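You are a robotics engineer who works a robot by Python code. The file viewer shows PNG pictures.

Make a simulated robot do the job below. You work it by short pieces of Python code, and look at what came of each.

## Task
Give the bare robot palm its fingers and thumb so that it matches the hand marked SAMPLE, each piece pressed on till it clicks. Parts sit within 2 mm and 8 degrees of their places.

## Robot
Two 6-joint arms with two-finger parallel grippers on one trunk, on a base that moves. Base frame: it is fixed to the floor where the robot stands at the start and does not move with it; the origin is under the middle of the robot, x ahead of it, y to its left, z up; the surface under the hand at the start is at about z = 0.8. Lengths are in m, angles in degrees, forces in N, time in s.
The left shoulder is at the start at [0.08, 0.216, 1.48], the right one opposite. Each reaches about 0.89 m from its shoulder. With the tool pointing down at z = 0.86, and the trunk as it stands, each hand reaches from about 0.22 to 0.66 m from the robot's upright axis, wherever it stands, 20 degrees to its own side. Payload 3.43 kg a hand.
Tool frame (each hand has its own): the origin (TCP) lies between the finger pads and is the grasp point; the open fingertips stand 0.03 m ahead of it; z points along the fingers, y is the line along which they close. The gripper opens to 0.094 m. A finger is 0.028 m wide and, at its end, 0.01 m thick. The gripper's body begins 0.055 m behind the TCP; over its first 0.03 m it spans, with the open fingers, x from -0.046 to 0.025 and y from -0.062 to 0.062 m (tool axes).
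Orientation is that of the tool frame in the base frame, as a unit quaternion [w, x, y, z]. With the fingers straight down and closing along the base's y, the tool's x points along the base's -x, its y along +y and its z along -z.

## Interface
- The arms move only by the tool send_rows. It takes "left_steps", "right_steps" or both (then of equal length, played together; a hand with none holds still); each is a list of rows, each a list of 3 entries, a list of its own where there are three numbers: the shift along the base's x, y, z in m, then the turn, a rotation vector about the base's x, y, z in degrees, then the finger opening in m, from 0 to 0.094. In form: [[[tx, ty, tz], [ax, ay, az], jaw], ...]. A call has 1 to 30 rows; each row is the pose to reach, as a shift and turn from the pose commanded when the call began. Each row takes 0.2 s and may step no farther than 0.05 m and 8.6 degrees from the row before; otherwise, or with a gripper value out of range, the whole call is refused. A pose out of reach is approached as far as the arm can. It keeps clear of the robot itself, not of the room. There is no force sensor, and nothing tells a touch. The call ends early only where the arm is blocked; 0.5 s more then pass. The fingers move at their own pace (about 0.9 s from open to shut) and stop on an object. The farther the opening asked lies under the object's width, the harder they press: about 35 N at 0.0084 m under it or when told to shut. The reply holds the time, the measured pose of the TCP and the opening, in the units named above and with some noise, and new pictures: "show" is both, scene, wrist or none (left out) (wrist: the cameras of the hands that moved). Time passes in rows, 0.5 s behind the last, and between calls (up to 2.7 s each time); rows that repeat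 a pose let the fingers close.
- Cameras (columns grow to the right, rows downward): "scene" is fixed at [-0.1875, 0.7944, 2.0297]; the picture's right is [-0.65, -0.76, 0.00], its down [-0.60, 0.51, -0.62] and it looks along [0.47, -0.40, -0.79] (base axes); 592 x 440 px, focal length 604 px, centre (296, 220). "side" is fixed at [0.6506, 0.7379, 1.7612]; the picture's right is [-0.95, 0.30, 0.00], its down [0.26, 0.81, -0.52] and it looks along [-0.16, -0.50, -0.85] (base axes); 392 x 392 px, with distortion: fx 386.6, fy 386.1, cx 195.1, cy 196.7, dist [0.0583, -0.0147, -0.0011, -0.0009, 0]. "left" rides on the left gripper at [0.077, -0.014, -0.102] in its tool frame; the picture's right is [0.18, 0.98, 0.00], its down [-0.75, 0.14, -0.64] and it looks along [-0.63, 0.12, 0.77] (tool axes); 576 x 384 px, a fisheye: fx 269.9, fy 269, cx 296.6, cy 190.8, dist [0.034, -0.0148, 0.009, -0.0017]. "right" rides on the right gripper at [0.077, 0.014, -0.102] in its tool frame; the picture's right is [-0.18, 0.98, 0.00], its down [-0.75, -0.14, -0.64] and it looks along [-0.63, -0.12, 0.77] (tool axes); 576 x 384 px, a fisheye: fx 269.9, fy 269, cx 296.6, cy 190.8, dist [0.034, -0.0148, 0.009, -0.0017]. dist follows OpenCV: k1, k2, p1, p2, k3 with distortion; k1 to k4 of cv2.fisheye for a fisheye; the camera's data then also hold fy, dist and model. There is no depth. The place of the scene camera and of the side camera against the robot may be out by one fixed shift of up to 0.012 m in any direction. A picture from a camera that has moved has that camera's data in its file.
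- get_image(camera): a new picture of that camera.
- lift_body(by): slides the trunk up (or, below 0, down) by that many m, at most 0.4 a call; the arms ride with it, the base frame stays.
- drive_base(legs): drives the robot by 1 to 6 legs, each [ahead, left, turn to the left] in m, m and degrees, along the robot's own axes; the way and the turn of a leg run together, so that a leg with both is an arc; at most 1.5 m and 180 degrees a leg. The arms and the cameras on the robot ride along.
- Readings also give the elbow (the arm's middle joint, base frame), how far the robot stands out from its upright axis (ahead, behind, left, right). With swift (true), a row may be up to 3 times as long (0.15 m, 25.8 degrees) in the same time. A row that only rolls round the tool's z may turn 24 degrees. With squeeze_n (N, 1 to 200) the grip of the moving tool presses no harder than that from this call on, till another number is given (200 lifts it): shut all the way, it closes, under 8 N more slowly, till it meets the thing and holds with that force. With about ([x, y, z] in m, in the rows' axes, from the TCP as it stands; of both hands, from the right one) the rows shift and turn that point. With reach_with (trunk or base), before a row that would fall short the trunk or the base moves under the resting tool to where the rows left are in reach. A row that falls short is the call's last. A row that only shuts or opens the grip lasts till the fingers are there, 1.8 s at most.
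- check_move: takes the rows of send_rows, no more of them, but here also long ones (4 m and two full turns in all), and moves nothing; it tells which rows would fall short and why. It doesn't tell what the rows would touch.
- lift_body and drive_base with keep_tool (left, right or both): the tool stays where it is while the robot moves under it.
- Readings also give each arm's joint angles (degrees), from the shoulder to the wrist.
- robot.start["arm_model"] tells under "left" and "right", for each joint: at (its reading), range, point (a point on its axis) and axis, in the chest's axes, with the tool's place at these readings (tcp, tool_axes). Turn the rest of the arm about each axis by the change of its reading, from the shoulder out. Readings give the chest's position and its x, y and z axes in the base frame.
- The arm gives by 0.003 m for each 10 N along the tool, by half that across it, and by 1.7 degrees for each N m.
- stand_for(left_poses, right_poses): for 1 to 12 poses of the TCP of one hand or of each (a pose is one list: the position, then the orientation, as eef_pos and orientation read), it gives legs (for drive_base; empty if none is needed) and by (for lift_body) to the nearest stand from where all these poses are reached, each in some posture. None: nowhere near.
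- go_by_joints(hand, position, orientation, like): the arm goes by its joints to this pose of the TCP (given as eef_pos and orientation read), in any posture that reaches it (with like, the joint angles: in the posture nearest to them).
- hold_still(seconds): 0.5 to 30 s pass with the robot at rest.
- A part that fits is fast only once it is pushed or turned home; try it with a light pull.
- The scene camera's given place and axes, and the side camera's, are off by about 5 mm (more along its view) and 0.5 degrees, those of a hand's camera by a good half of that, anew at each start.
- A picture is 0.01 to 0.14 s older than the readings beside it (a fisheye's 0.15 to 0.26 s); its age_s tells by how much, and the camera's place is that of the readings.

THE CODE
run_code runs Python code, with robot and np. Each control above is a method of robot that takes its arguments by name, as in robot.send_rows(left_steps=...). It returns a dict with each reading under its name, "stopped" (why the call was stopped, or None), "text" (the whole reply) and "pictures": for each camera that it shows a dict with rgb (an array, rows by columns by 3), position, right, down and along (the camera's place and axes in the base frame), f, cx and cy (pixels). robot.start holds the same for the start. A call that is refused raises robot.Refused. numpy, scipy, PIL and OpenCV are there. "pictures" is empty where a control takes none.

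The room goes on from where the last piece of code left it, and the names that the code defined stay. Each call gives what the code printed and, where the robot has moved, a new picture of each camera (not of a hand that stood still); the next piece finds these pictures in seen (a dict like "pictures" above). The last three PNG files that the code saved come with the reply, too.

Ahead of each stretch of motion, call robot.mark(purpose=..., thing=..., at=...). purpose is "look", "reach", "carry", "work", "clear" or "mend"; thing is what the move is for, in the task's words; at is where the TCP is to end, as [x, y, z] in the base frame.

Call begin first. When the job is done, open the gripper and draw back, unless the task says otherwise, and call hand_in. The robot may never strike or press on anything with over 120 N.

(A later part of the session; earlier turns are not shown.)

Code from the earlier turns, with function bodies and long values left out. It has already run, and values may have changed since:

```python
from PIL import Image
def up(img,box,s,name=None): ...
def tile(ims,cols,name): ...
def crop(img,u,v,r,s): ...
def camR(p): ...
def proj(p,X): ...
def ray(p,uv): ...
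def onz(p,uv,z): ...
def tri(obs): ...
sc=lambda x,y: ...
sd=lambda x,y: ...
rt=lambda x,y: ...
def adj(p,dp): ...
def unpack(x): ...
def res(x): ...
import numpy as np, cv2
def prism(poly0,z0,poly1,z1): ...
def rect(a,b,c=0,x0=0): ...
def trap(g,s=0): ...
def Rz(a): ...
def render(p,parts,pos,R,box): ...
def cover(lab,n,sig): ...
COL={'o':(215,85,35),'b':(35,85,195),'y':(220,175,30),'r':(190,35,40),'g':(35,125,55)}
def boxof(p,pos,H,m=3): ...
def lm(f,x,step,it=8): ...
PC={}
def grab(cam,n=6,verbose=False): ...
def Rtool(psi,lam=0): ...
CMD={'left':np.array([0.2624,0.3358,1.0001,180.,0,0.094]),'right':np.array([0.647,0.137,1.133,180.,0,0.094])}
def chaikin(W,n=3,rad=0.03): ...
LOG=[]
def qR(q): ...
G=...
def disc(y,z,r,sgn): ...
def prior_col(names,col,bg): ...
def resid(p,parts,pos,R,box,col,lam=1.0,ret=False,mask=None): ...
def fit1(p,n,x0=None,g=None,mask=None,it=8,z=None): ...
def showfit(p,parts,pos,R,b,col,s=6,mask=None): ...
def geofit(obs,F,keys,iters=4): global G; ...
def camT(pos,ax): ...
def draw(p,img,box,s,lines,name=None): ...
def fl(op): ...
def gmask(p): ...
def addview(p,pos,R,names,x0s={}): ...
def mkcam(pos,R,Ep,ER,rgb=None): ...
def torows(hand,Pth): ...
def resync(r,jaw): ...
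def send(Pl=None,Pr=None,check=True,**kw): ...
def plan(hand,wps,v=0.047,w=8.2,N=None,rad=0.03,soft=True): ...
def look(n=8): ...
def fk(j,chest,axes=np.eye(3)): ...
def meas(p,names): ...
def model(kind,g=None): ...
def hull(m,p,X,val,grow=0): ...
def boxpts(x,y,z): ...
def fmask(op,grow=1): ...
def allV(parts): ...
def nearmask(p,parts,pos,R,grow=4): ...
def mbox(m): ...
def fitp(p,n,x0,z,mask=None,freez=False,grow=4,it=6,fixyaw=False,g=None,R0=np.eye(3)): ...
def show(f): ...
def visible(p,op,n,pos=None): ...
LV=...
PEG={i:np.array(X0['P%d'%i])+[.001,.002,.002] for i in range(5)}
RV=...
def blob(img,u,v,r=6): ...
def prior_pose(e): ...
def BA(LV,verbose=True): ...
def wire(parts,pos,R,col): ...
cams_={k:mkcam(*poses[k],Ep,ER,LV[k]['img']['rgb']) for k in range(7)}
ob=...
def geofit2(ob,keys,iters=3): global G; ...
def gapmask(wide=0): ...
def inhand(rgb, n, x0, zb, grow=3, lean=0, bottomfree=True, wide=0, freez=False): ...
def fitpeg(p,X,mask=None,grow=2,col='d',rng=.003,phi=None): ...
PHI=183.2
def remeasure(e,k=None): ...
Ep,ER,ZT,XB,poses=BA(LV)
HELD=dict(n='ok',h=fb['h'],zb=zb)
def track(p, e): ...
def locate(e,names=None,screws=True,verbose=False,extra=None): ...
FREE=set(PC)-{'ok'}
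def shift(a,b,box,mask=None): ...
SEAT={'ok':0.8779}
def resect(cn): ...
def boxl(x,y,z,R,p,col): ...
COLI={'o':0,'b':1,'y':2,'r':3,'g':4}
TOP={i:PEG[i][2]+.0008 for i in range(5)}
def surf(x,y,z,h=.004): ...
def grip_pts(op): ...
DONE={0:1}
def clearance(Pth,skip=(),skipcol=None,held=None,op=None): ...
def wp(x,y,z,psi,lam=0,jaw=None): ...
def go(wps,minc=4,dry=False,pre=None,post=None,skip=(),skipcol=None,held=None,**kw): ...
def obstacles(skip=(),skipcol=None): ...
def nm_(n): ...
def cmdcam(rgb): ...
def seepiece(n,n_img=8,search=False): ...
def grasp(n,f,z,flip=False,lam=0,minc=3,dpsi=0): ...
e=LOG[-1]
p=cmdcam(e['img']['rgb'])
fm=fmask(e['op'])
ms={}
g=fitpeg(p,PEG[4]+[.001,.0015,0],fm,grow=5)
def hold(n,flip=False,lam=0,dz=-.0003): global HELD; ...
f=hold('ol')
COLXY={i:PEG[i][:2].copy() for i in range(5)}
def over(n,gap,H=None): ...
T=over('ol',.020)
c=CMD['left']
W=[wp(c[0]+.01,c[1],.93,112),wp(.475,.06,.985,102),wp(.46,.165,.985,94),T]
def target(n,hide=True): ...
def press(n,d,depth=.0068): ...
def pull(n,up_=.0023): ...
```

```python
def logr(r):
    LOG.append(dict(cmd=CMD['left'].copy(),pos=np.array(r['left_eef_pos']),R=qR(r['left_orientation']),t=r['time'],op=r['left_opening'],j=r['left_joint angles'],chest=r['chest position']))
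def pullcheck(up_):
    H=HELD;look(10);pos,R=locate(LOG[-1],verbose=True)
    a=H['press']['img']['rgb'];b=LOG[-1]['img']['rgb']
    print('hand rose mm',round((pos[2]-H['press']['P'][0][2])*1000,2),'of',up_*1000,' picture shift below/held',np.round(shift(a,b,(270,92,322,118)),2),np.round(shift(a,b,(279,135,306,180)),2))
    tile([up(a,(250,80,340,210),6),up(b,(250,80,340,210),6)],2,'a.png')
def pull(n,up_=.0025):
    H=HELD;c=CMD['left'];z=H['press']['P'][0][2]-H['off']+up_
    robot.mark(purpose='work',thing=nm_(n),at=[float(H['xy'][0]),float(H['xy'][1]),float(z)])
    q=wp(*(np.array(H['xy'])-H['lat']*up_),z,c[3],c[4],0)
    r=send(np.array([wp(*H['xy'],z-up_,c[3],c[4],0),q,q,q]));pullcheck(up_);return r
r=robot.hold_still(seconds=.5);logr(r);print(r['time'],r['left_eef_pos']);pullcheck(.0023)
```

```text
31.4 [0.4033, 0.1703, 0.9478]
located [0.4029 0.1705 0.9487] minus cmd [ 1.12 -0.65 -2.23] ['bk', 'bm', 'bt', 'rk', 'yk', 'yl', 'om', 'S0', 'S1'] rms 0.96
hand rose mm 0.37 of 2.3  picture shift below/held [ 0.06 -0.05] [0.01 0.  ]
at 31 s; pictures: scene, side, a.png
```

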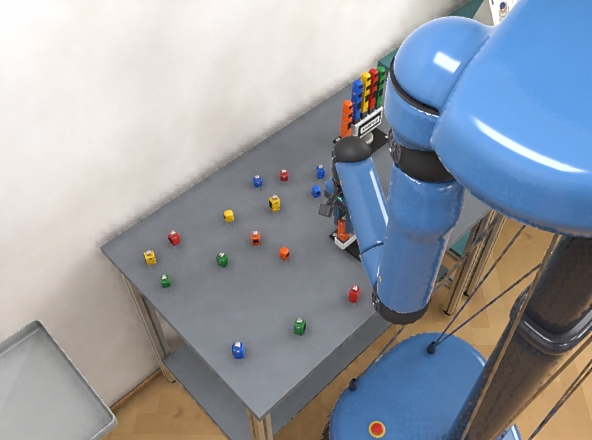

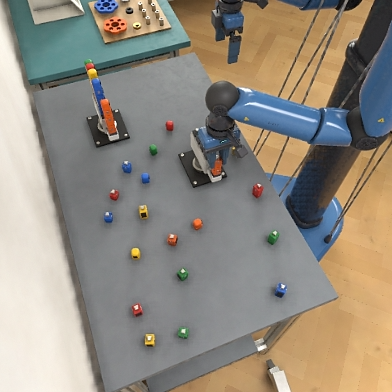

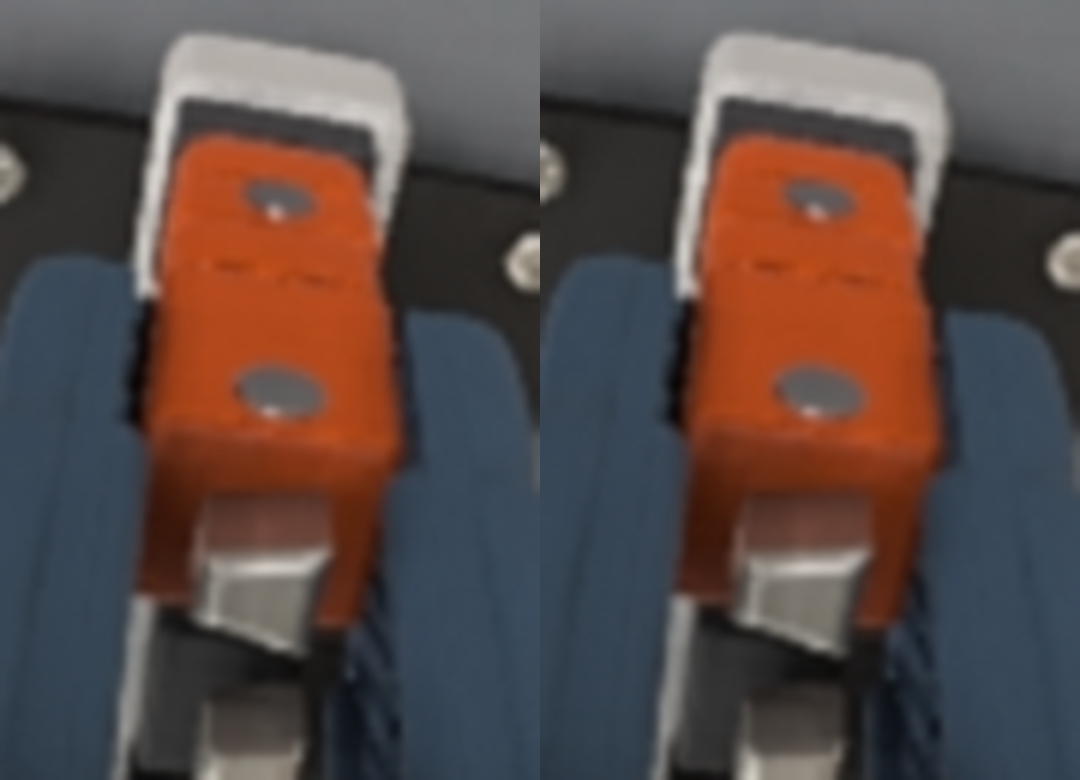

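```python
def done(n):
    i=COLI[n[0]];H=HELD;SEAT[n]=H['seat'][2];DONE[i]=DONE.get(i,0)+1
    TOP[i]=H['seat'][2]+G['H'+n[1]]+(0 if n[1]=='t' else G['hp']);SEATXY.setdefault(i,[]).append((n,H['flip'],H['seat'][:2].copy()))
    print('column',i,'top',round(TOP[i],4),SEATXY[i])
SEATXY={}
G.update(Hk=.022,Hm=.030,Hl=.040,Ht=.027,hp=.0098,hs=.0115,l0=.013,l1=.036,m0=.011,m1=.025,tcc=.004,th=.004,tc=.002,t0=.013,t1=.021,ta=.0005)
def rrect(a,b,r):
    pts_=[]
    for cx,cy,a0 in((a-r,-b+r,-90),(a-r,b-r,0),(-a+r,b-r,90),(-a+r,-b+r,180)):
        for t in(0,45,90): pts_.append((cx+r*np.cos(np.radians(a0+t)),cy+r*np.sin(np.radians(a0+t))))
    return np.array(pts_)
_model=model
def model(kind,g=None):
    g=g or G
    if kind!='t':return _model(kind,g)
    H=g['Ht'];rl=rect(g['a'],g['b'],g['c2']);r=rrect(g['a']-g['ta'],g['b']-g['ta'],g['tcc']);r2=rrect(g['a']-g['ta']-g['tc'],g['b']-g['ta']-g['tc'],max(.001,g['tcc']-g['tc']*.3))
    q=rect(g['padt']/2,g['tw'],0,g['a']+g['padt']/2)
    return [('low',)+prism(rl,0,rl,g['hs']),('body',)+prism(r,g['hs'],r,H-g['th']),('cap',)+prism(r,H-g['th'],r2,H),('pad',)+prism(q,g['t0'],q,g['t1'])]
Fs=geofit2(ob,['a','b','c','c2','hs','hp','ch','padt','l0','l1','m0','m1','pinz','bc'],2)
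e7,e8=LV[7],LV[8];c7=mkcam(e7['cmd'][:3],Rtool(*e7['cmd'][3:5]),Ep,ER,e7['img']['rgb']);c8=mkcam(e8['cmd'][:3],Rtool(*e8['cmd'][3:5]),Ep,ER,e8['img']['rgb'])
PC['yt'][2]=75
obt=[(c7,'gt',.044),(c7,'bt',.044),(c8,'gt',.0227),(c8,'bt',.0227),(cams_[3],'yt',.0458),(cams_[6],'bt',.0213),(cams_[1],'ot',.0938)]
Ft=geofit2(obt,['Ht','th','tc','tcc','ta','t0','t1','tw'],5)
for f in Ft:print(f['n'],f['x'])
fr=[fitp(c7,'rt',np.r_[PC['rt'][:2],a],ZT,fmask(.044),it=4) for a in range(0,360,30)];fr.sort(key=lambda f:f['rms']);print([(round(f['x'][2]),round(f['rms'],2)) for f in fr])
tile([show(f) for f in Ft+fr[:2]],3,'a.png')
```

```text
10646106 {'a': 10.87, 'b': 9.87, 'c': 1.22, 'c2': 2.68, 'hs': 11.72, 'hp': 9.71, 'ch': 1.52, 'padt': 1.53, 'l0': 13.02, 'l1': 36.03, 'm0': 10.7, 'm1': 25.94, 'pinz': 5.91, 'bc': 1.96}
10066984 {'a': 10.88, 'b': 9.9, 'c': 1.29, 'c2': 2.71, 'hs': 11.85, 'hp': 9.58, 'ch': 1.51, 'padt': 1.63, 'l0': 12.88, 'l1': 35.87, 'm0': 11.21, 'm1': 25.73, 'pinz': 6.02, 'bc': 2.24}
2090514 {'Ht': 26.31, 'th': 3.22, 'tc': 1.97, 'tcc': 4.55, 'ta': 0.48, 't0': 12.24, 't1': 20.53, 'tw': 5.04}
1878471 {'Ht': 25.99, 'th': 2.86, 'tc': 2.08, 'tcc': 5.28, 'ta': 0.35, 't0': 11.94, 't1': 20.41, 'tw': 5.09}
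1772180 {'Ht': 25.86, 'th': 2.71, 'tc': 2.27, 'tcc': 5.81, 'ta': 0.3, 't0': 11.62, 't1': 20.39, 'tw': 5.08}
1716011 {'Ht': 25.77, 'th': 2.66, 'tc': 2.47, 'tcc': 6.15, 'ta': 0.3, 't0': 11.43, 't1': 20.35, 'tw': 5.12}
1713896 {'Ht': 25.81, 'th': 2.63, 'tc': 2.63, 'tcc': 6.3, 'ta': 0.3, 't0': 11.41, 't1': 20.38, 'tw': 5.1}
gt [  0.5441  -0.0096 288.1993]
bt [  0.5947   0.087  169.4624]
gt [  0.5444  -0.01   285.864 ]
bt [  0.5956   0.0875 170.8262]
yt [ 0.6757  0.3132 73.5039]
bt [  0.5928   0.0865 168.5191]
ot [  0.4936   0.2792 190.5601]
[(332, np.float64(9.37)), (334, np.float64(9.6)), (55, np.float64(9.74)), (317, np.float64(9.84)), (152, np.float64(9.95)), (49, np.float64(9.99)), (248, np.float64(10.01)), (261, np.float64(10.15)), (216, np.float64(10.45)), (127, np.float64(10.64)), (81, np.float64(10.68)), (172, np.float64(11.09))]
at 31 s; pictures: a.png
```

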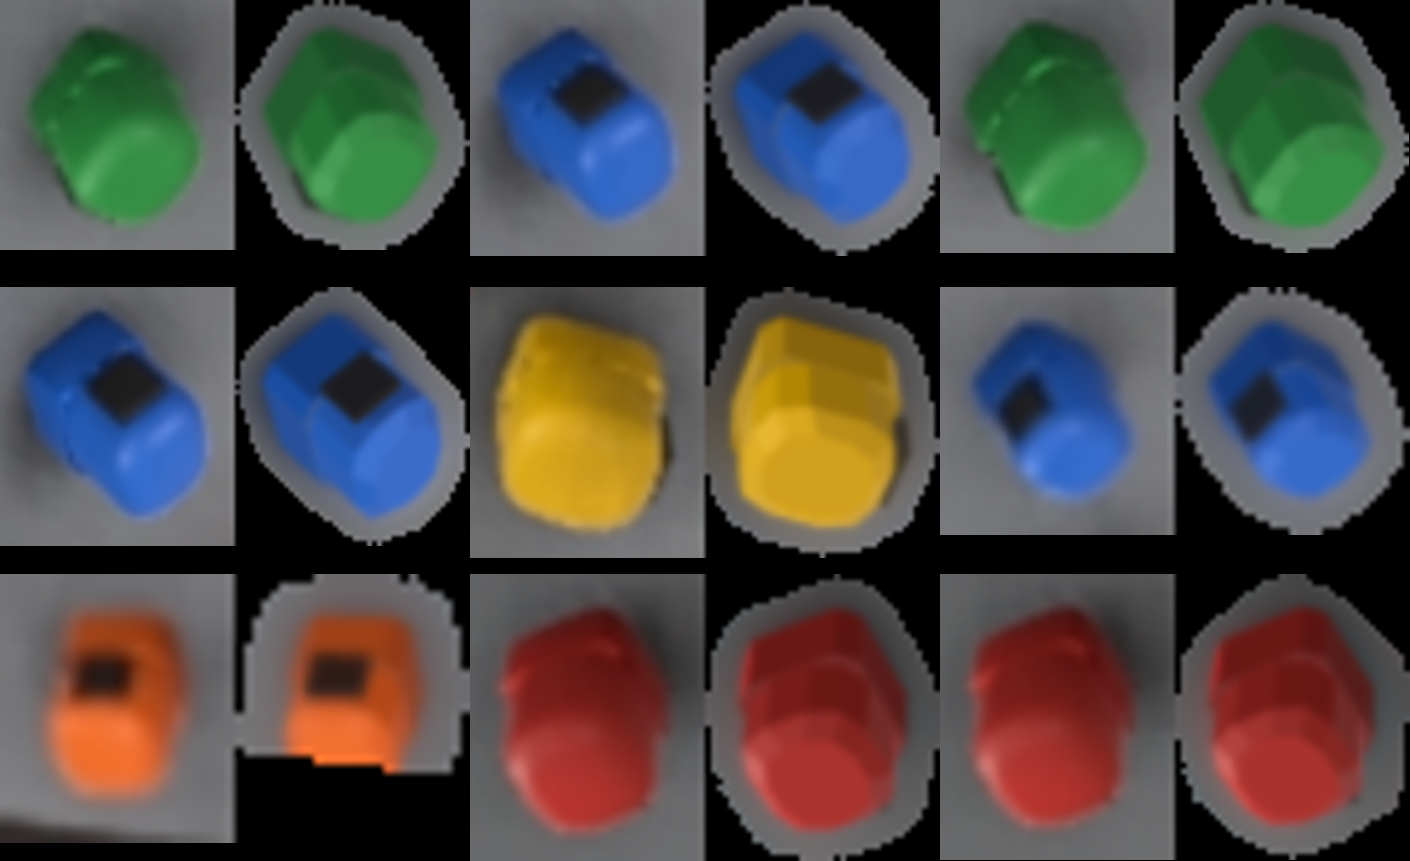

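```python
G['Ht']=.026;PC['rt'][2]=332;PC['gt'][2]=287;PC['bt'][2]=169.5;PC['yt'][2]=73.5;PC['ot'][2]=190.5
done('ol')
hov=[e for e in LOG if 'P' in e and abs(e['cmd'][2]-.9775)<.001][0];LV.append(hov)
def remeasure(e):
    pos,R=prior_pose(e);p=mkcam(pos,R,Ep,ER,e['img']['rgb']);fm=fmask(e['op'])
    for n in list(e['ms']):
        if n[0] in 'obyrg':
            x0=np.r_[onz(p,e['ms'][n],ZT+G['H'+n[1]]-.001)[0][:2],PC[n][2]]
            f=fitp(p,n,x0,ZT,fm,it=3);e['ms'][n]=proj(p,f['pos']+[0,0,G['H'+n[1]]])[0]
for e in LV:remeasure(e)
for e in RV:
    for n in e['names']:
        f=fitp(e['img'],n,np.r_[onz(e['img'],e['ms'][n],ZT+G['H'+n[1]]-.001)[0][:2],PC[n][2]],ZT,it=3);e['ms'][n]=proj(e['img'],f['pos']+[0,0,G['H'+n[1]]])[0]
def rebundle():
    global Ep,ER,ZT,XB,poses
    Ep,ER,ZT,XB,poses=BA(LV)
    for n in PC:
        if n in XB: PC[n][:2]=XB[n][:2]
    for i in range(5):PEG[i]=XB['P%d'%i]
rebundle()
for e,(p_,R_) in zip(LV,poses):
    if 'cmd' in e: print(e['cmd'][:4],np.round((p_-e['cmd'][:3])*1000,1))
print({n:np.round(v,4).tolist() for n,v in PC.items()})
```

```text
column 0 top 0.9492 [('ol', False, array([0.4037, 0.1703]))]
rms 0.4611153164855152 Ep [  78.1171  -11.732  -101.7113] [0.6424 0.2479 1.0967] rot [-0.3518 -0.2606  0.1522] [0.0592 0.107  0.089 ] table 0.7991668373734748 0.0012198454084933405 tips [-0.6129  0.7826]
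P0 [0.404  0.1716 0.8868] [0.7723 0.7794 1.3524]
P1 [0.4123 0.1311 0.9271] [0.6898 0.6175 1.2472]
P2 [0.4139 0.1021 0.9348] [0.7089 0.6562 1.2506]
P3 [0.4154 0.0734 0.9311] [0.7203 0.6859 1.2556]
P4 [0.4174 0.0434 0.9205] [0.6848 0.5996 1.3186]
S0 [0.3664 0.14   0.8091] [0.5383 0.556  1.3124]
S1 [0.4565 0.1451 0.8085] [0.8283 1.0551 2.5754]
S2 [0.3725 0.0294 0.8102] [0.7323 0.7427 1.3708]
0 [-0.4  0.2  0.1] [-0.   0.3  0.3] [-0. -0.  0.]
1 [-1.1 -1.7  0.3] [-0.2 -0.8  0.5] [-0.04  0.02 -0.03]
2 [ 1.  -0.4  0.9] [0.5 0.6 1.3] [0.13 0.01 0.01]
3 [-0.5 -0.3 -1.3] [-0.   0.2 -0.3] [-0.01  0.01 -0.04]
4 [-1.1  0.5 -0.5] [-0.8  0.6 -0.5] [-0.06  0.01  0.04]
5 [-0.6 -0.2 -0.4] [-0.1 -0.1 -0.5] [-0.04 -0.03 -0.02]
6 [ 0.1 -0.6 -0.1] [ 0.6 -0.  -0.5] [0.   0.01 0.02]
7 [-0.6 -0.8  1.4] [-0.1 -0.5  1.1] [ 0.03 -0.07  0.09]
8 [-0.3  1.1 -0.6] [-0.2  0.5 -0.2] [-0.02  0.01 -0.02]
9 [ 0.7 -0.4 -0.3] [ 0.3 -1.1 -0.1] [-0.01 -0.02 -0.06]
[  0.6285   0.3843   0.895  181.    ] [ 1.1 -0.3  0.6]
[  0.64    0.306   0.885 171.2  ] [ 0.2 -0.9  0.3]
[  0.64     0.2885   0.868  170.6   ] [-0.6 -2.8 -0.1]
[  0.6409   0.2895   0.835  170.    ] [-1.3 -2.9  0.1]
[ 0.404   0.169   0.9455 93.5   ] [-0.4  0.4  0.8]
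[  0.436  -0.028   0.895 117.   ] [-0.8 -0.5  0.1]
[  0.4355  -0.028    0.849  113.676 ] [-0.4  0.1 -0.9]
[ 0.4026  0.1702  0.9775 93.2   ] [ 1.2 -0.4 -0.5]
{'bk': [0.7232, 0.1822, 246.46], 'bl': [0.3554, 0.5224, 53.1045], 'bm': [0.6358, 0.0329, 331.6997], 'bt': [0.5933, 0.0865, 169.5], 'rk': [0.6927, 0.1148, 234.726], 'rl': [0.2955, 0.2333, 292.7693], 'rm': [0.706, 0.4597, 91.9901], 'rt': [0.4674, -0.0894, 332.0], 'yk': [0.2975, 0.0711, 25.415], 'yl': [0.6266, 0.2012, 80.835], 'ym': [0.6937, 0.5372, 73.2489], 'yt': [0.6763, 0.3133, 73.5], 'ok': [0.6399, 0.2869, 260.0], 'ol': [0.4346, -0.0286, 205.5173], 'om': [0.5733, 0.3057, 147.3066], 'ot': [0.4943, 0.2798, 190.5], 'gk': [0.6149, 0.5445, 333.7701], 'gl': [0.3136, 0.3845, 208.1725], 'gm': [0.575, 0.4075, 20.8012], 'gt': [0.5435, -0.0101, 287.0]}
at 31 s; pictures: none, as the robot has not moved
```

```python
for i in range(1,5):TOP[i]=PEG[i][2]+.0004;COLXY[i]=PEG[i][:2].copy()
COLXY[0]=np.array([.4040,.1709])
def lift(by):
    r=robot.lift_body(by=float(by))
    if r['stopped']:print('STOPPED',r['text']);resync(r,CMD['left'][5])
    else:
        for h in CMD:CMD[h][2]+=by
    logr(r);print('t',r['time'],'lift',by,'err',np.round((LOG[-1]['pos']-CMD['left'][:3])*1000,1),'chest',r['chest position'][2],r['trunk travel left (down, up)']);return r
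def release(n,op=.044):
    c=CMD['left'];robot.mark(purpose='clear',thing=nm_(n),at=[float(x) for x in c[:3]])
    return send(np.array([np.r_[c[:5],op]]))
def reach(n,W,by=0,**kw):
    robot.mark(purpose='reach',thing=nm_(n),at=[float(W[-1][0]),float(W[-1][1]),float(W[-1][2]+by)])
    r=go(W,skip=[n],**kw)
    if r['stopped']:return None
    if by:lift(by)
    return seepiece(n)
release('ol');c=CMD['left']
f=reach('gk',[wp(c[0]-.002,c[1]+.05,.962,95),wp(.52,.39,.945,165),wp(*PC['gk'][:2],.915,243)],by=-.03,rad=.05)
```

```text
t 32.4 cmd [ 0.4018  0.1711  0.9509 93.2     0.      0.044 ] err mm [ 2.4 -0.2 -1.6] rot [-0.08  0.08  0.2 ] open 0.0437 chest z 1.4795 j [-27.0, -8.5, 0.0, 112.1, 0.2, -103.6, -59.5]
rows 22 clearance {'col0': np.float64(7.3), 'peg0': np.float64(14.8), 'palm': np.float64(20.6), 'col1': np.float64(21.6)}
t 37.3 cmd [  0.6149   0.5445   0.915  243.       0.       0.044 ] err mm [ 0.2  0.4 -0.5] rot [-0.39 -0.24  0.18] open 0.0437 chest z 1.4795 j [26.4, 31.9, 0.0, 51.8, 0.3, -83.7, 36.8]
t 38.3 lift -0.03 err [-0.5 -0.1 -0.4] chest 1.4496 [-0.781, 0.059]
gk seen at [  0.6145   0.5458 332.9904] map [  0.6149   0.5445 333.7701] rms 7.3
at 38 s; pictures: scene, right, left, side, a.png
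```

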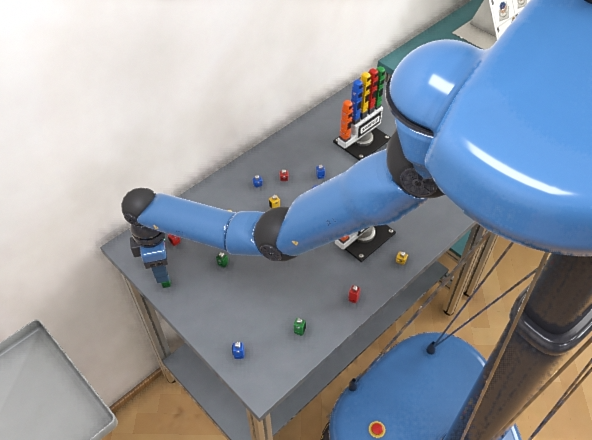

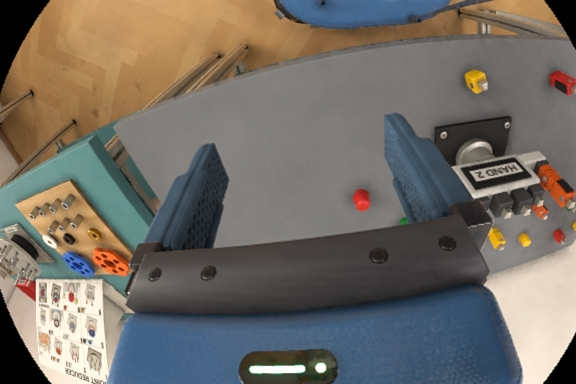

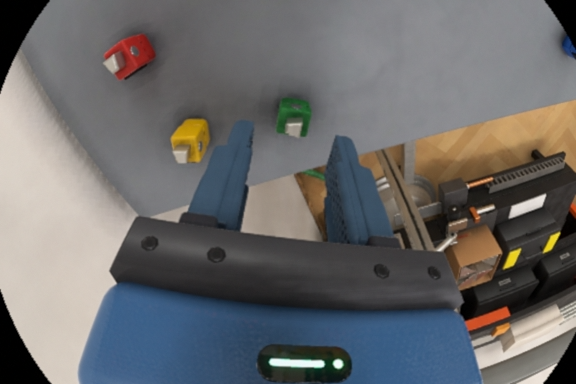

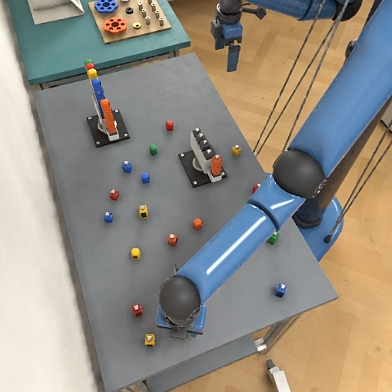

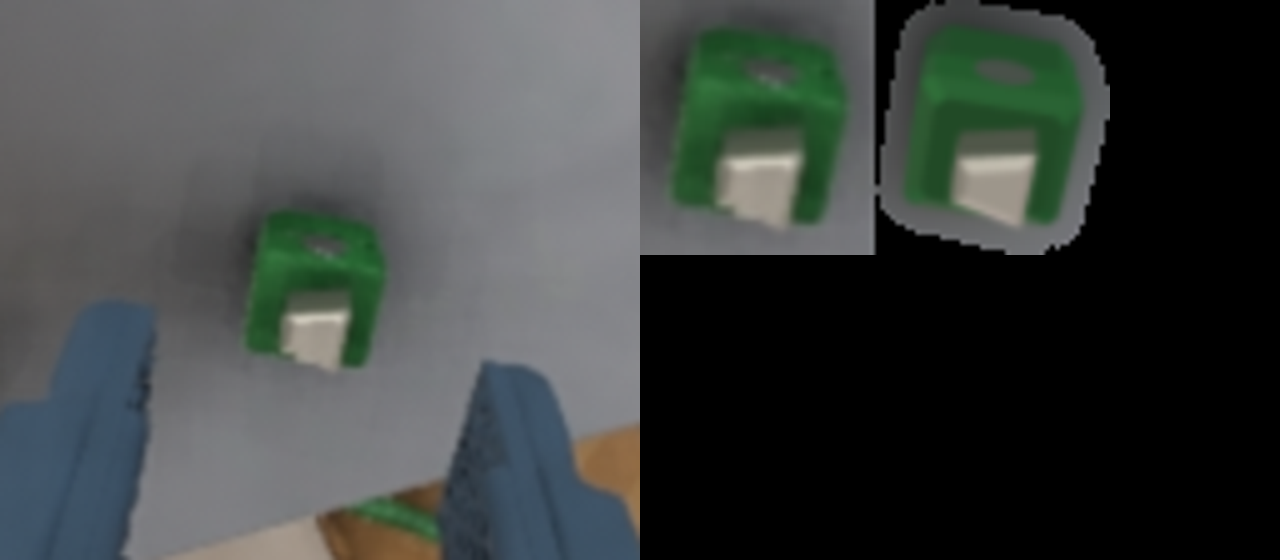

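```python
def hold(n,flip=False,lam=0):
    global HELD
    FREE.discard(n);c=CMD['left'];e=LOG[-1];pos,R=locate(e,verbose=True)
    zc=c[2]-.0004-ZT;zl=pos[2]-ZT;wl=.6 if len(e['ms'])>=3 else .3;zb=wl*zl+(1-wl)*zc
    rgb=e['img']['rgb'];wide=0 if n[1]=='k' else 1
    cam=mkcam(np.zeros(3),Rtool(180,lam),Ep,ER,rgb);x0=[.02*np.sin(np.radians(lam)),0,90. if flip else 270.]
    f=fitp(cam,n,x0,-zb,gapmask(wide),grow=3,fixyaw=True);f2=fitp(cam,n,f['x'],-zb,gapmask(wide),grow=3,fixyaw=True,freez=True)
    f3=fitp(cam,n,f['x'],-zb,gapmask(wide),grow=0,fixyaw=True)
    HELD=dict(n=n,h=Rtool(180,lam).T@f['pos'],zb=zb,flip=flip,lam=lam,x=f['x'],x0=f3['x'],rgb=rgb)
    print('zb cmd/located',round(zc,4),round(zl,4),'in hand',f['pos']*1000,'free z',f2['pos']*1000,'inner',f3['pos']*1000,'rms',round(f['rms'],1),'opening',e['op'])
    tile([up(rgb,(240,95,350,205),4),show(f)],2,'a.png')
    assert .0195<e['op']<.0245 and np.abs(f['pos'][:2]-x0[:2]).max()<.004,'grip not as expected'
    return f
def carry(n,W,by=0,**kw):
    robot.mark(purpose='carry',thing=nm_(n),at=[float(x) for x in W[-1][:3]])
    if by:lift(by)
    r=go(W,held=HELD,**kw)
    if not r['stopped']: return target(n)
r=grasp('gk',f,.835);assert not r['stopped'];hold('gk')
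T=over('gk',.020);c=CMD['left']
out=carry('gk',[wp(c[0]-.005,c[1]-.01,.90,236),wp(.53,.25,.96,150),wp(.475,.06,.975,97),T],rad=.05)
```

```text
rows 5 clearance {'ym': np.float64(26.4), 'rm': np.float64(67.9), 'gm': np.float64(96.0)}
t 40.2 cmd [  0.6145   0.5458   0.835  242.9904   0.       0.    ] err mm [-1.1  0.6  0.3] rot [-0.51 -0.04  0.19] open 0.0211 chest z 1.4496 j [26.5, 36.9, 0.0, 33.6, 0.4, -70.5, 36.6]
located [0.6134 0.544  0.8355] minus cmd [-1.06 -1.78  0.49] ['rm', 'ym'] rms 0.65
zb cmd/located 0.0354 0.0363 in hand [  0.695   -0.1838 -35.7003] free z [  0.695   -0.1838 -35.7003] inner [  0.6931  -0.1837 -35.7003] rms 9.6 opening 0.0211
rows 22 clearance {'peg3': np.float64(14.4), 'col3': np.float64(19.2), 'peg4': np.float64(19.6), 'col2': np.float64(28.9)}
t 45.2 cmd [ 0.4175  0.0441  0.9766 93.2     0.      0.    ] err mm [ 1.7 -1.8 -0.3] rot [ 0.16  0.   -0.04] open 0.0211 chest z 1.4496 j [-43.2, 7.0, 0.0, 105.5, 0.1, -112.7, -43.6]
slip in hand mm [0.47 0.31]
located [0.4187 0.043  0.9764] minus cmd [ 1.21 -1.15 -0.14] ['bm', 'bt', 'rk', 'yk', 'gt'] rms 0.71
needed shift mm {'peg': array([-1.75, -1.88]), 'map': array([-1.21,  1.1 ])}
at 45 s; pictures: scene, left, side, a.png, b.png
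```

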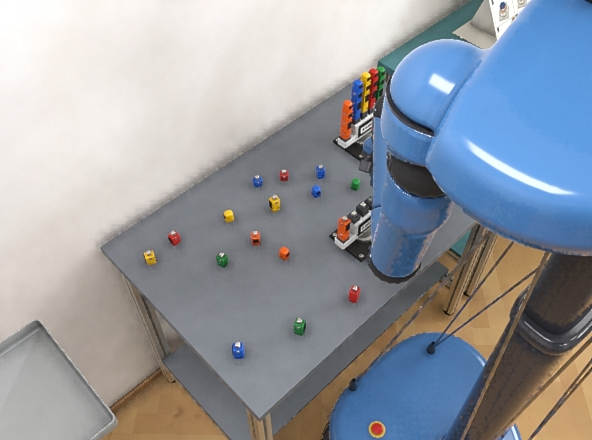

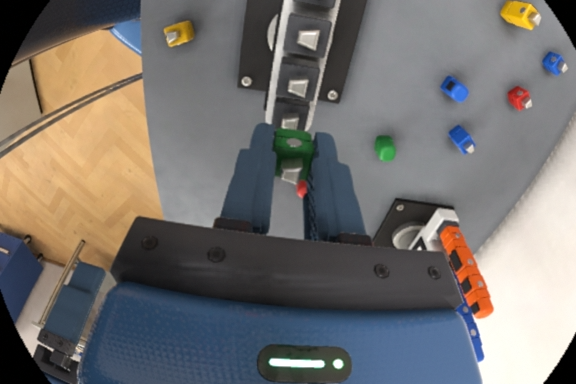

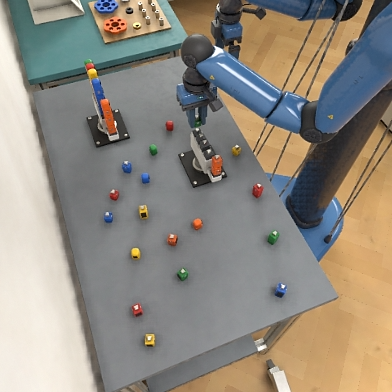

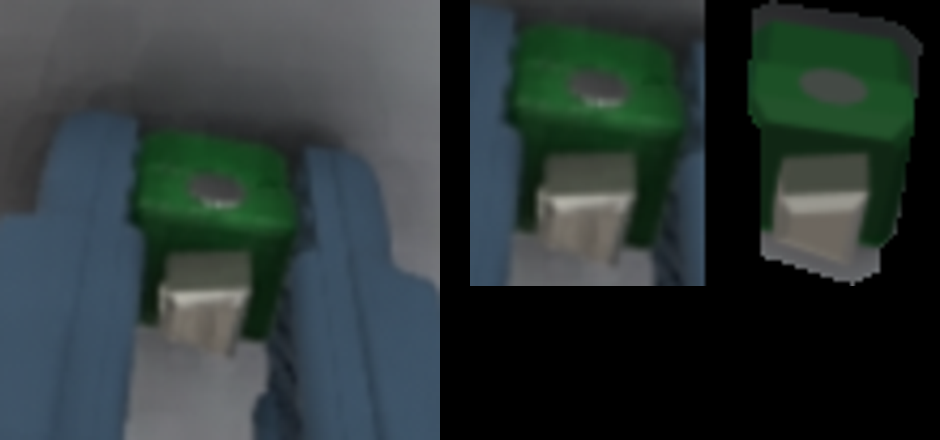

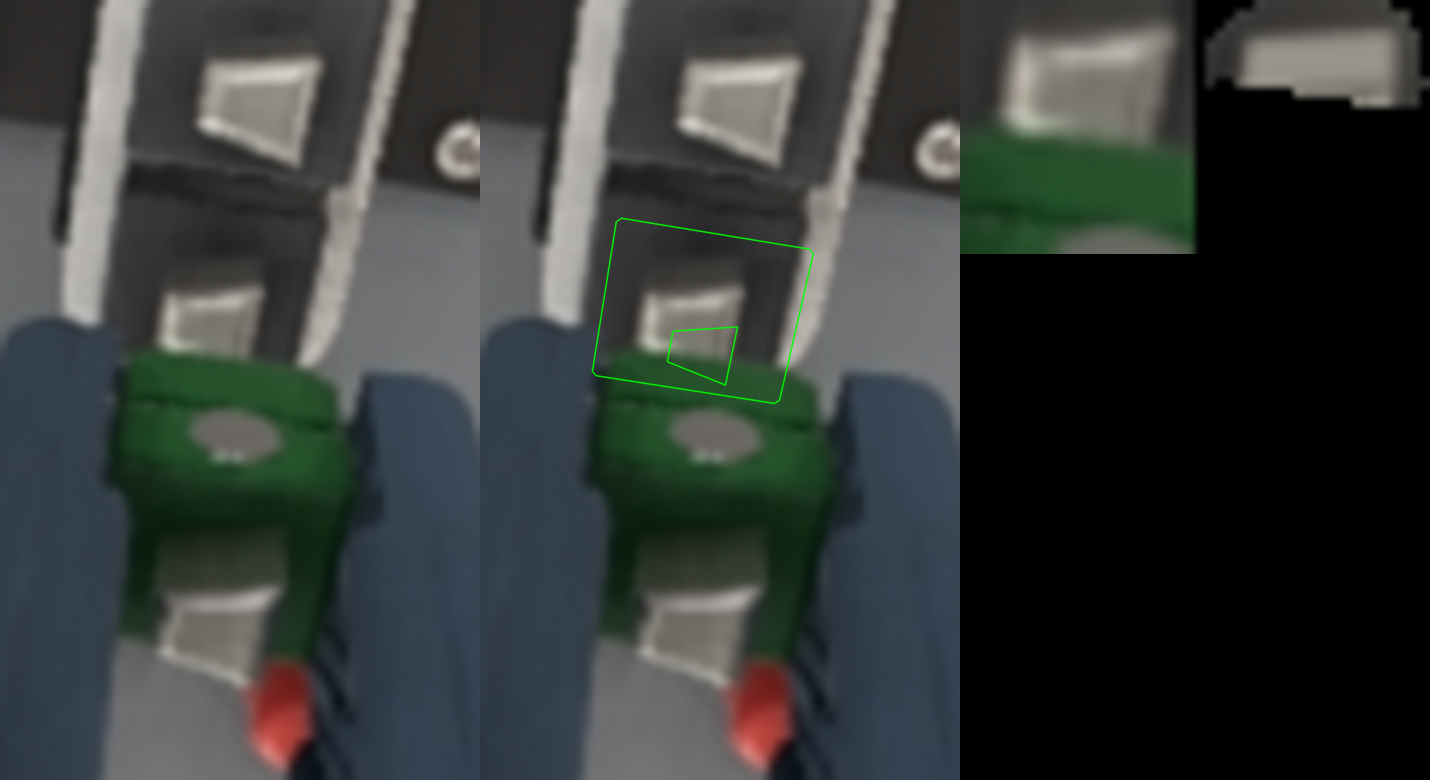

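```python
def prior_col(names,col,bg):
    side=(72,70,66) if col=='d' else tuple(np.array(COL[col])*.3+np.array([75,72,66]))
    return np.array([bg if n=='bg' else (185,182,172) if n.startswith('pgc') else side if n.startswith('peg') else (120,118,115) if n.startswith('pin') else (40,38,38) if n.startswith('pad') else COL[col] for n in names],float)
def fitpeg(p,X,mask=None,grow=2,col='d',rng=.003,phi=None):
    parts=model('d');pegparts=[q for q in parts if q[0] in('peg','pgc')];z=X[2]-G['hp']-G['Hd'];R=Rz(np.radians(phi or PHI));x=np.array(X[:2])
    m=nearmask(p,pegparts,np.r_[x,z],R,grow+3);b=mbox(m)
    if mask is not None:m=m*mask
    f=lambda y,lam=1:resid(p,pegparts,np.r_[y,z],R,b,col,mask=m,lam=lam)
    cs=[(np.sum(f(x+[dx,dy],200)**2),dx,dy) for dx in np.arange(-rng,rng+1e-5,.0007) for dy in np.arange(-rng,rng+1e-5,.0007)]
    x=x+min(cs)[1:]
    m=nearmask(p,pegparts,np.r_[x,z],R,grow);b=mbox(m)
    if mask is not None:m=m*mask
    x,c=lm(lambda y:f(y,3),x,[.00015,.00015],8)
    return dict(top=np.r_[x,X[2]],b=b,m=m,parts=pegparts,R=R,pos=np.r_[x,z],p=p,n=col+'d',rms=np.sqrt(c/3/m.sum()))
e=LOG[-1];p=cmdcam(e['img']['rgb']);c=CMD['left'];sock=c[:3]+Rtool(c[3],c[4])@HELD['h'];m=gapmask();hull(m,p,allV(model('k'))@Rz(np.radians(PHI)).T+sock,0,2)
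ims=[]
for i in(4,3,2):
    g=fitpeg(p,PEG[i],m);ims.append(show(g));print(i,(g['top']-PEG[i])*1000,(g['top']-sock)*1000);e['ms']['P%d'%i]=proj(p,g['top'])[0]
e['ms']['S2']=blob(p['rgb'],246,81,6);LV.append(e)
print(shift(HELD['rgb'],p['rgb'],(283,136,305,150)),shift(HELD['rgb'],p['rgb'],(280,160,298,176)))
tile(ims,3,'a.png')
```

```text
4 [-1.8287  1.5046  0.    ] [ -1.8287   1.5046 -20.4   ]
3 [-1.5935  0.8685  0.    ] [-3.5905 30.8519 -9.7602]
2 [-1.6558  0.9188  0.    ] [-5.1198 59.5652 -6.0244]
[ 0.0398 -0.5323] [0.488  1.3498]
at 45 s; pictures: a.png
```

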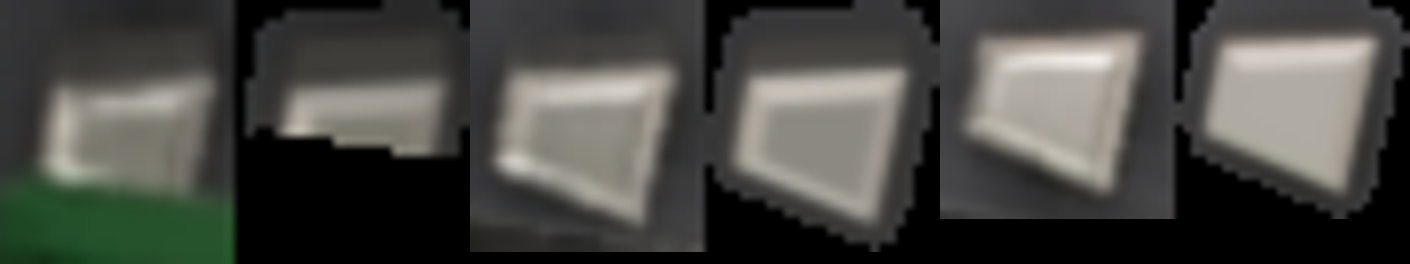

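```python
def seat(n,d,tol=.002):
    r=press(n,d);i=COLI[n[0]]
    if r['stopped'] or abs(HELD['seat'][2]-(TOP[i]-G['hp']))>tol:
        print('NOT AT SEAT');up(LOG[-1]['img']['rgb'],(250,80,340,210),6,'a.png');return
    pull(n)
seat('gk',(-1.65,1.15))
```

```text
clearance {'col3': np.float64(4.1), 'palm': np.float64(4.3), 'peg3': np.float64(10.0), 'col2': np.float64(32.8)}
t 46.8 cmd [ 0.4159  0.0453  0.9403 93.2     0.      0.    ] err mm [ 0.6 -0.6  8.1] rot [ 0.25 -0.07 -0.04] open 0.0211 chest z 1.45 j [-43.1, 5.8, 0.0, 101.3, -0.1, -107.4, -43.6]
located [0.4167 0.0449 0.9463] minus cmd [ 0.79 -0.36  5.99] ['bm', 'bt', 'rk', 'yk', 'gt'] rms 0.85
slip in hand [0.31 0.44] underside at [0.4166 0.0443 0.9106] expected z 0.9113 force ~ 20.4
t 47.6 cmd [ 0.4159  0.0453  0.9489 93.2     0.      0.    ] err mm [ 0.7 -0.5 -0.5] rot [ 0.16  0.   -0.04] open 0.0211 chest z 1.4499 j [-43.2, 5.6, 0.0, 101.8, 0.0, -107.6, -43.5]
located [0.4169 0.045  0.9465] minus cmd [ 1.01 -0.26 -2.42] ['bm', 'bt', 'rk', 'yk', 'gt'] rms 0.77
hand rose mm 0.22 of 2.5  picture shift below/held [0.01 0.01] [0.01 0.01]
at 48 s; pictures: scene, left, side, a.png
```

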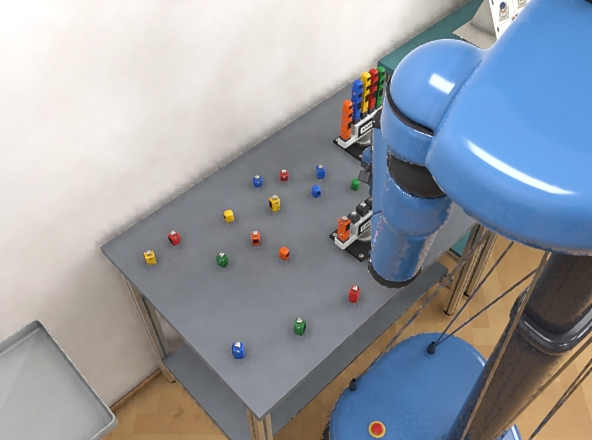

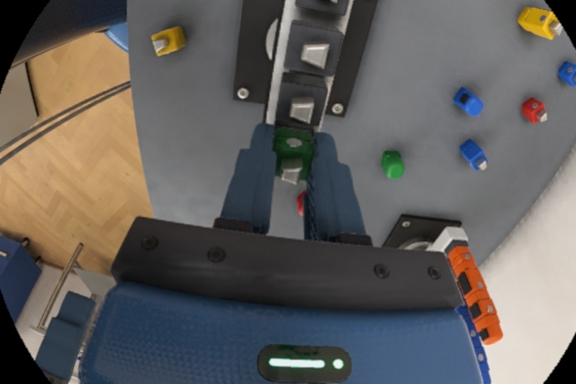

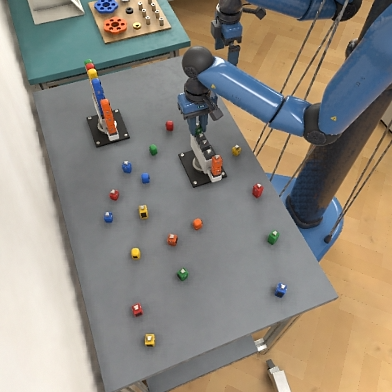

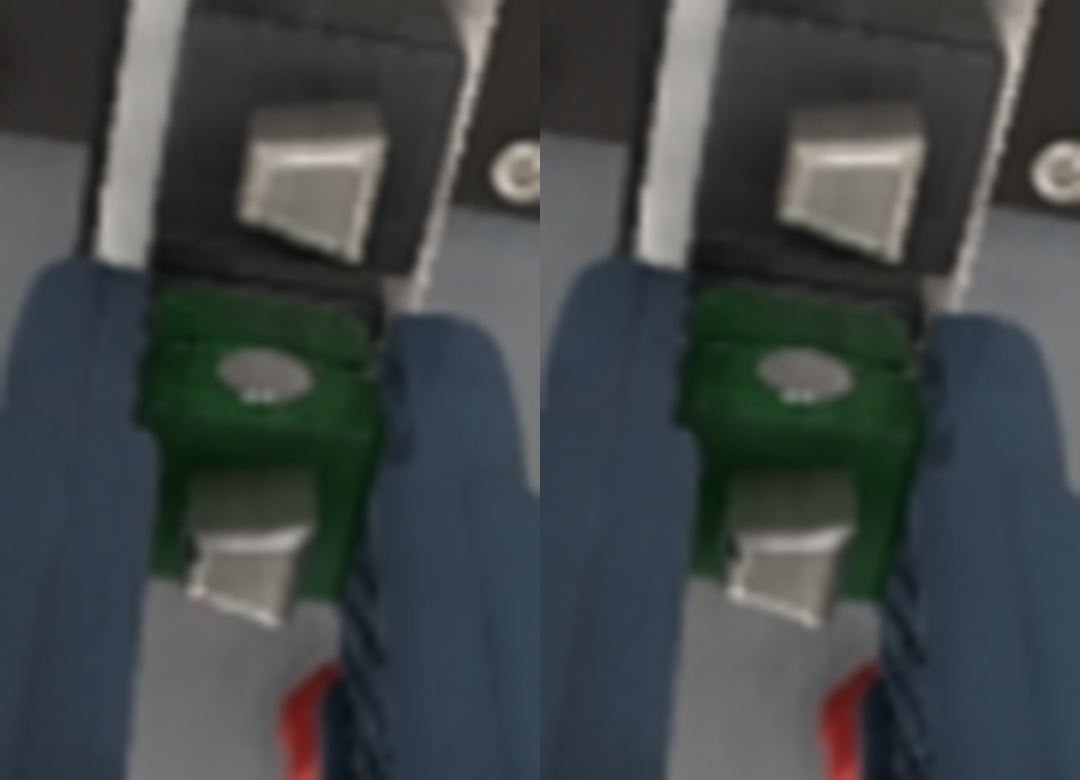

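```python
done('gk');release('gk');c=CMD['left']
f=reach('rk',[wp(c[0],c[1],.984,93.2),wp(c[0]+.06,c[1]+.012,.984,100),wp(*PC['rk'][:2],.975,144)],by=-.09,rad=.015)
```

```text
column 4 top 0.9422 [('gk', False, array([0.4166, 0.0443]))]
t 48.4 cmd [ 0.4159  0.0453  0.9489 93.2     0.      0.044 ] err mm [-0.1  1.5  0.8] rot [ 0.16  0.   -0.04] open 0.0443 chest z 1.4505 j [-43.2, 5.6, 0.0, 102.1, 0.0, -107.9, -43.6]
rows 11 clearance {'peg4': np.float64(7.8), 'col4': np.float64(8.1), 'col3': np.float64(9.5), 'peg3': np.float64(17.4)}
t 51.0 cmd [  0.6927   0.1148   0.975  144.       0.       0.044 ] err mm [ 1.  -0.7 -1.2] rot [-0.18  0.18 -0.  ] open 0.0443 chest z 1.4505 j [-19.1, 42.7, 0.0, 48.8, 0.2, -91.7, -16.8]
t 52.6 lift -0.09 err [ 1.1 -0.6  0.1] chest 1.3599 [-0.691, 0.149]
rk seen at [  0.6925   0.1152 233.9011] map [  0.6927   0.1148 234.726 ] rms 7.7
at 53 s; pictures: scene, right, left, side, a.png
```

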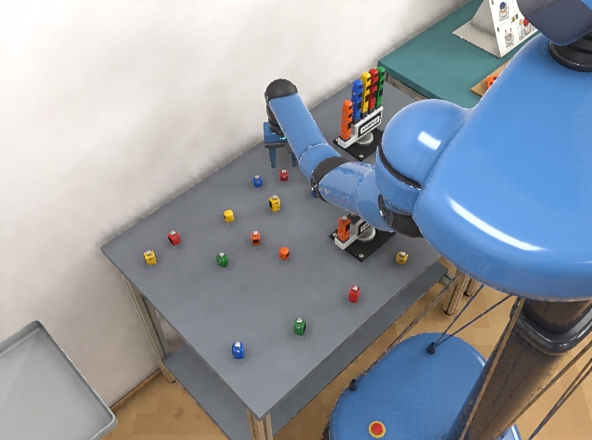

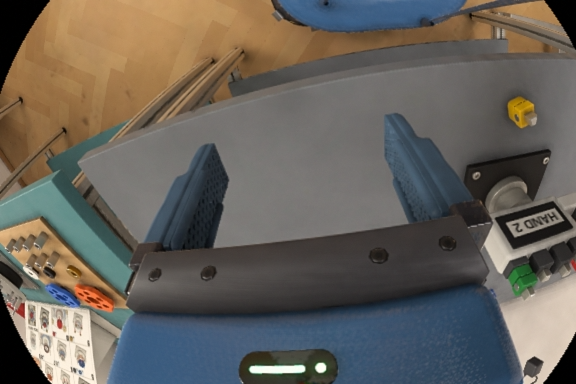

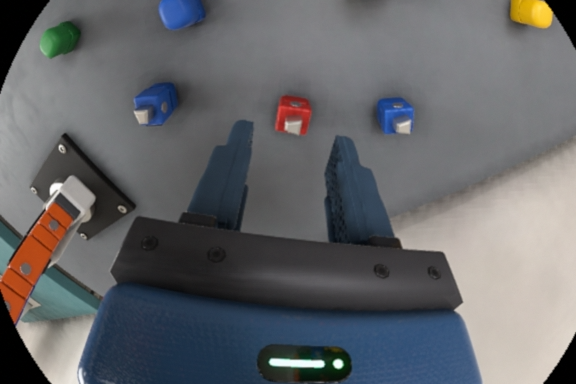

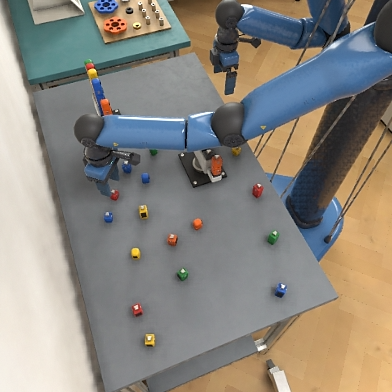

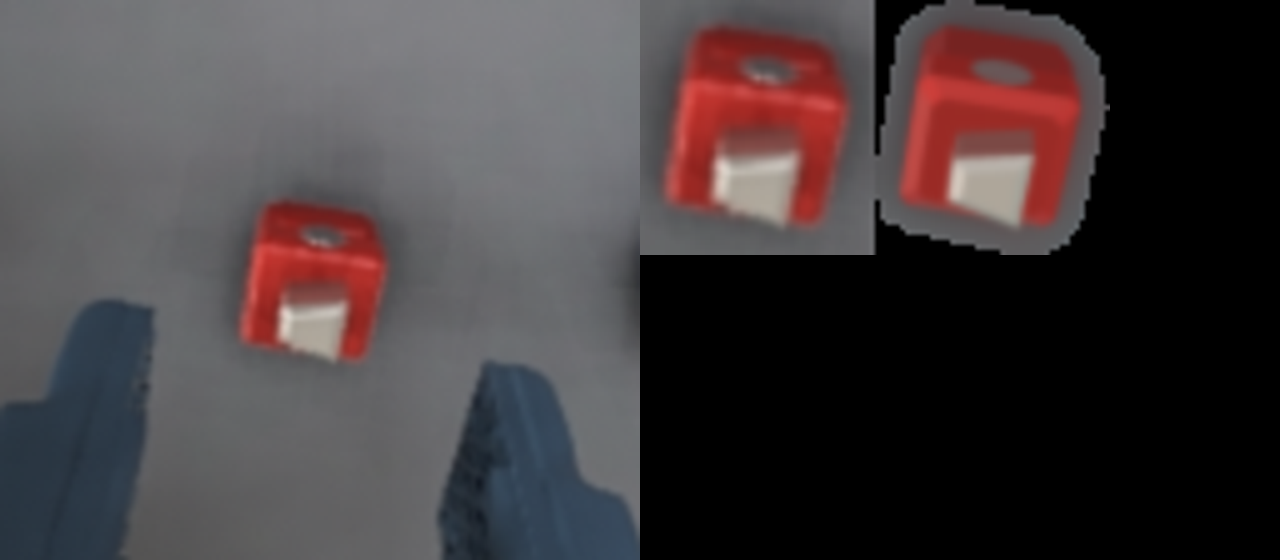

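```python
p=cmdcam(LOG[-1]['img']['rgb']);q=fitp(p,'bk',PC['bk'],ZT,fmask(.044));print(q['x']);PC['bk'][2]=q['x'][2]
r=grasp('rk',f,.835);assert not r['stopped'];hold('rk')
BIAS=np.array([-.001,.0008,0,0,0,0])
T=list(np.array(over('rk',.020))+BIAS);c=CMD['left']
out=carry('rk',[wp(.60,.10,.975,122),wp(.47,.08,.99,95),T],by=.105,rad=.05)
```

```text
[  0.7233   0.1833 253.0405]
rows 5 clearance {'bk': np.float64(18.6), 'bm': np.float64(48.3), 'bt': np.float64(51.2), 'yl': np.float64(75.7)}
t 54.9 cmd [  0.6925   0.1152   0.835  143.9011   0.       0.    ] err mm [-0.1 -1.2  0.1] rot [-0.18  0.18  0.1 ] open 0.021 chest z 1.3598 j [-19.1, 45.5, 0.0, 34.4, 0.2, -80.1, -16.9]
located [0.6918 0.1144 0.835 ] minus cmd [-0.77 -0.82  0.05] ['bk', 'bm'] rms 0.34
zb cmd/located 0.0354 0.0359 in hand [  0.8193   0.0525 -35.5668] free z [  0.4281  -0.026  -34.936 ] inner [  0.8194   0.0526 -35.5668] rms 10.6 opening 0.021
t 56.7 lift 0.105 err [ 0.9 -0.2 -0.5] chest 1.4649 [-0.796, 0.044]
rows 10 clearance {'peg4': np.float64(18.0), 'peg3': np.float64(20.0), 'peg2': np.float64(20.4), 'col4': np.float64(22.2)}
t 59.0 cmd [ 0.4143  0.075   0.9871 93.2     0.      0.    ] err mm [-0.6 -0.4 -0.9] rot [0.16 0.17 0.12] open 0.021 chest z 1.4649 j [-40.1, 3.3, 0.0, 109.1, -0.1, -112.6, -46.6]
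slip in hand mm [-0.    0.05]
located [0.4172 0.0753 0.9863] minus cmd [ 2.91  0.32 -0.8 ] ['bk', 'bm', 'bt', 'yk', 'yl', 'gt', 'S1'] rms 1.0
needed shift mm {'peg': array([-1.67, -2.27]), 'map': array([-1.92, -1.22])}
at 59 s; pictures: scene, right, left, side, a.png, b.png
```

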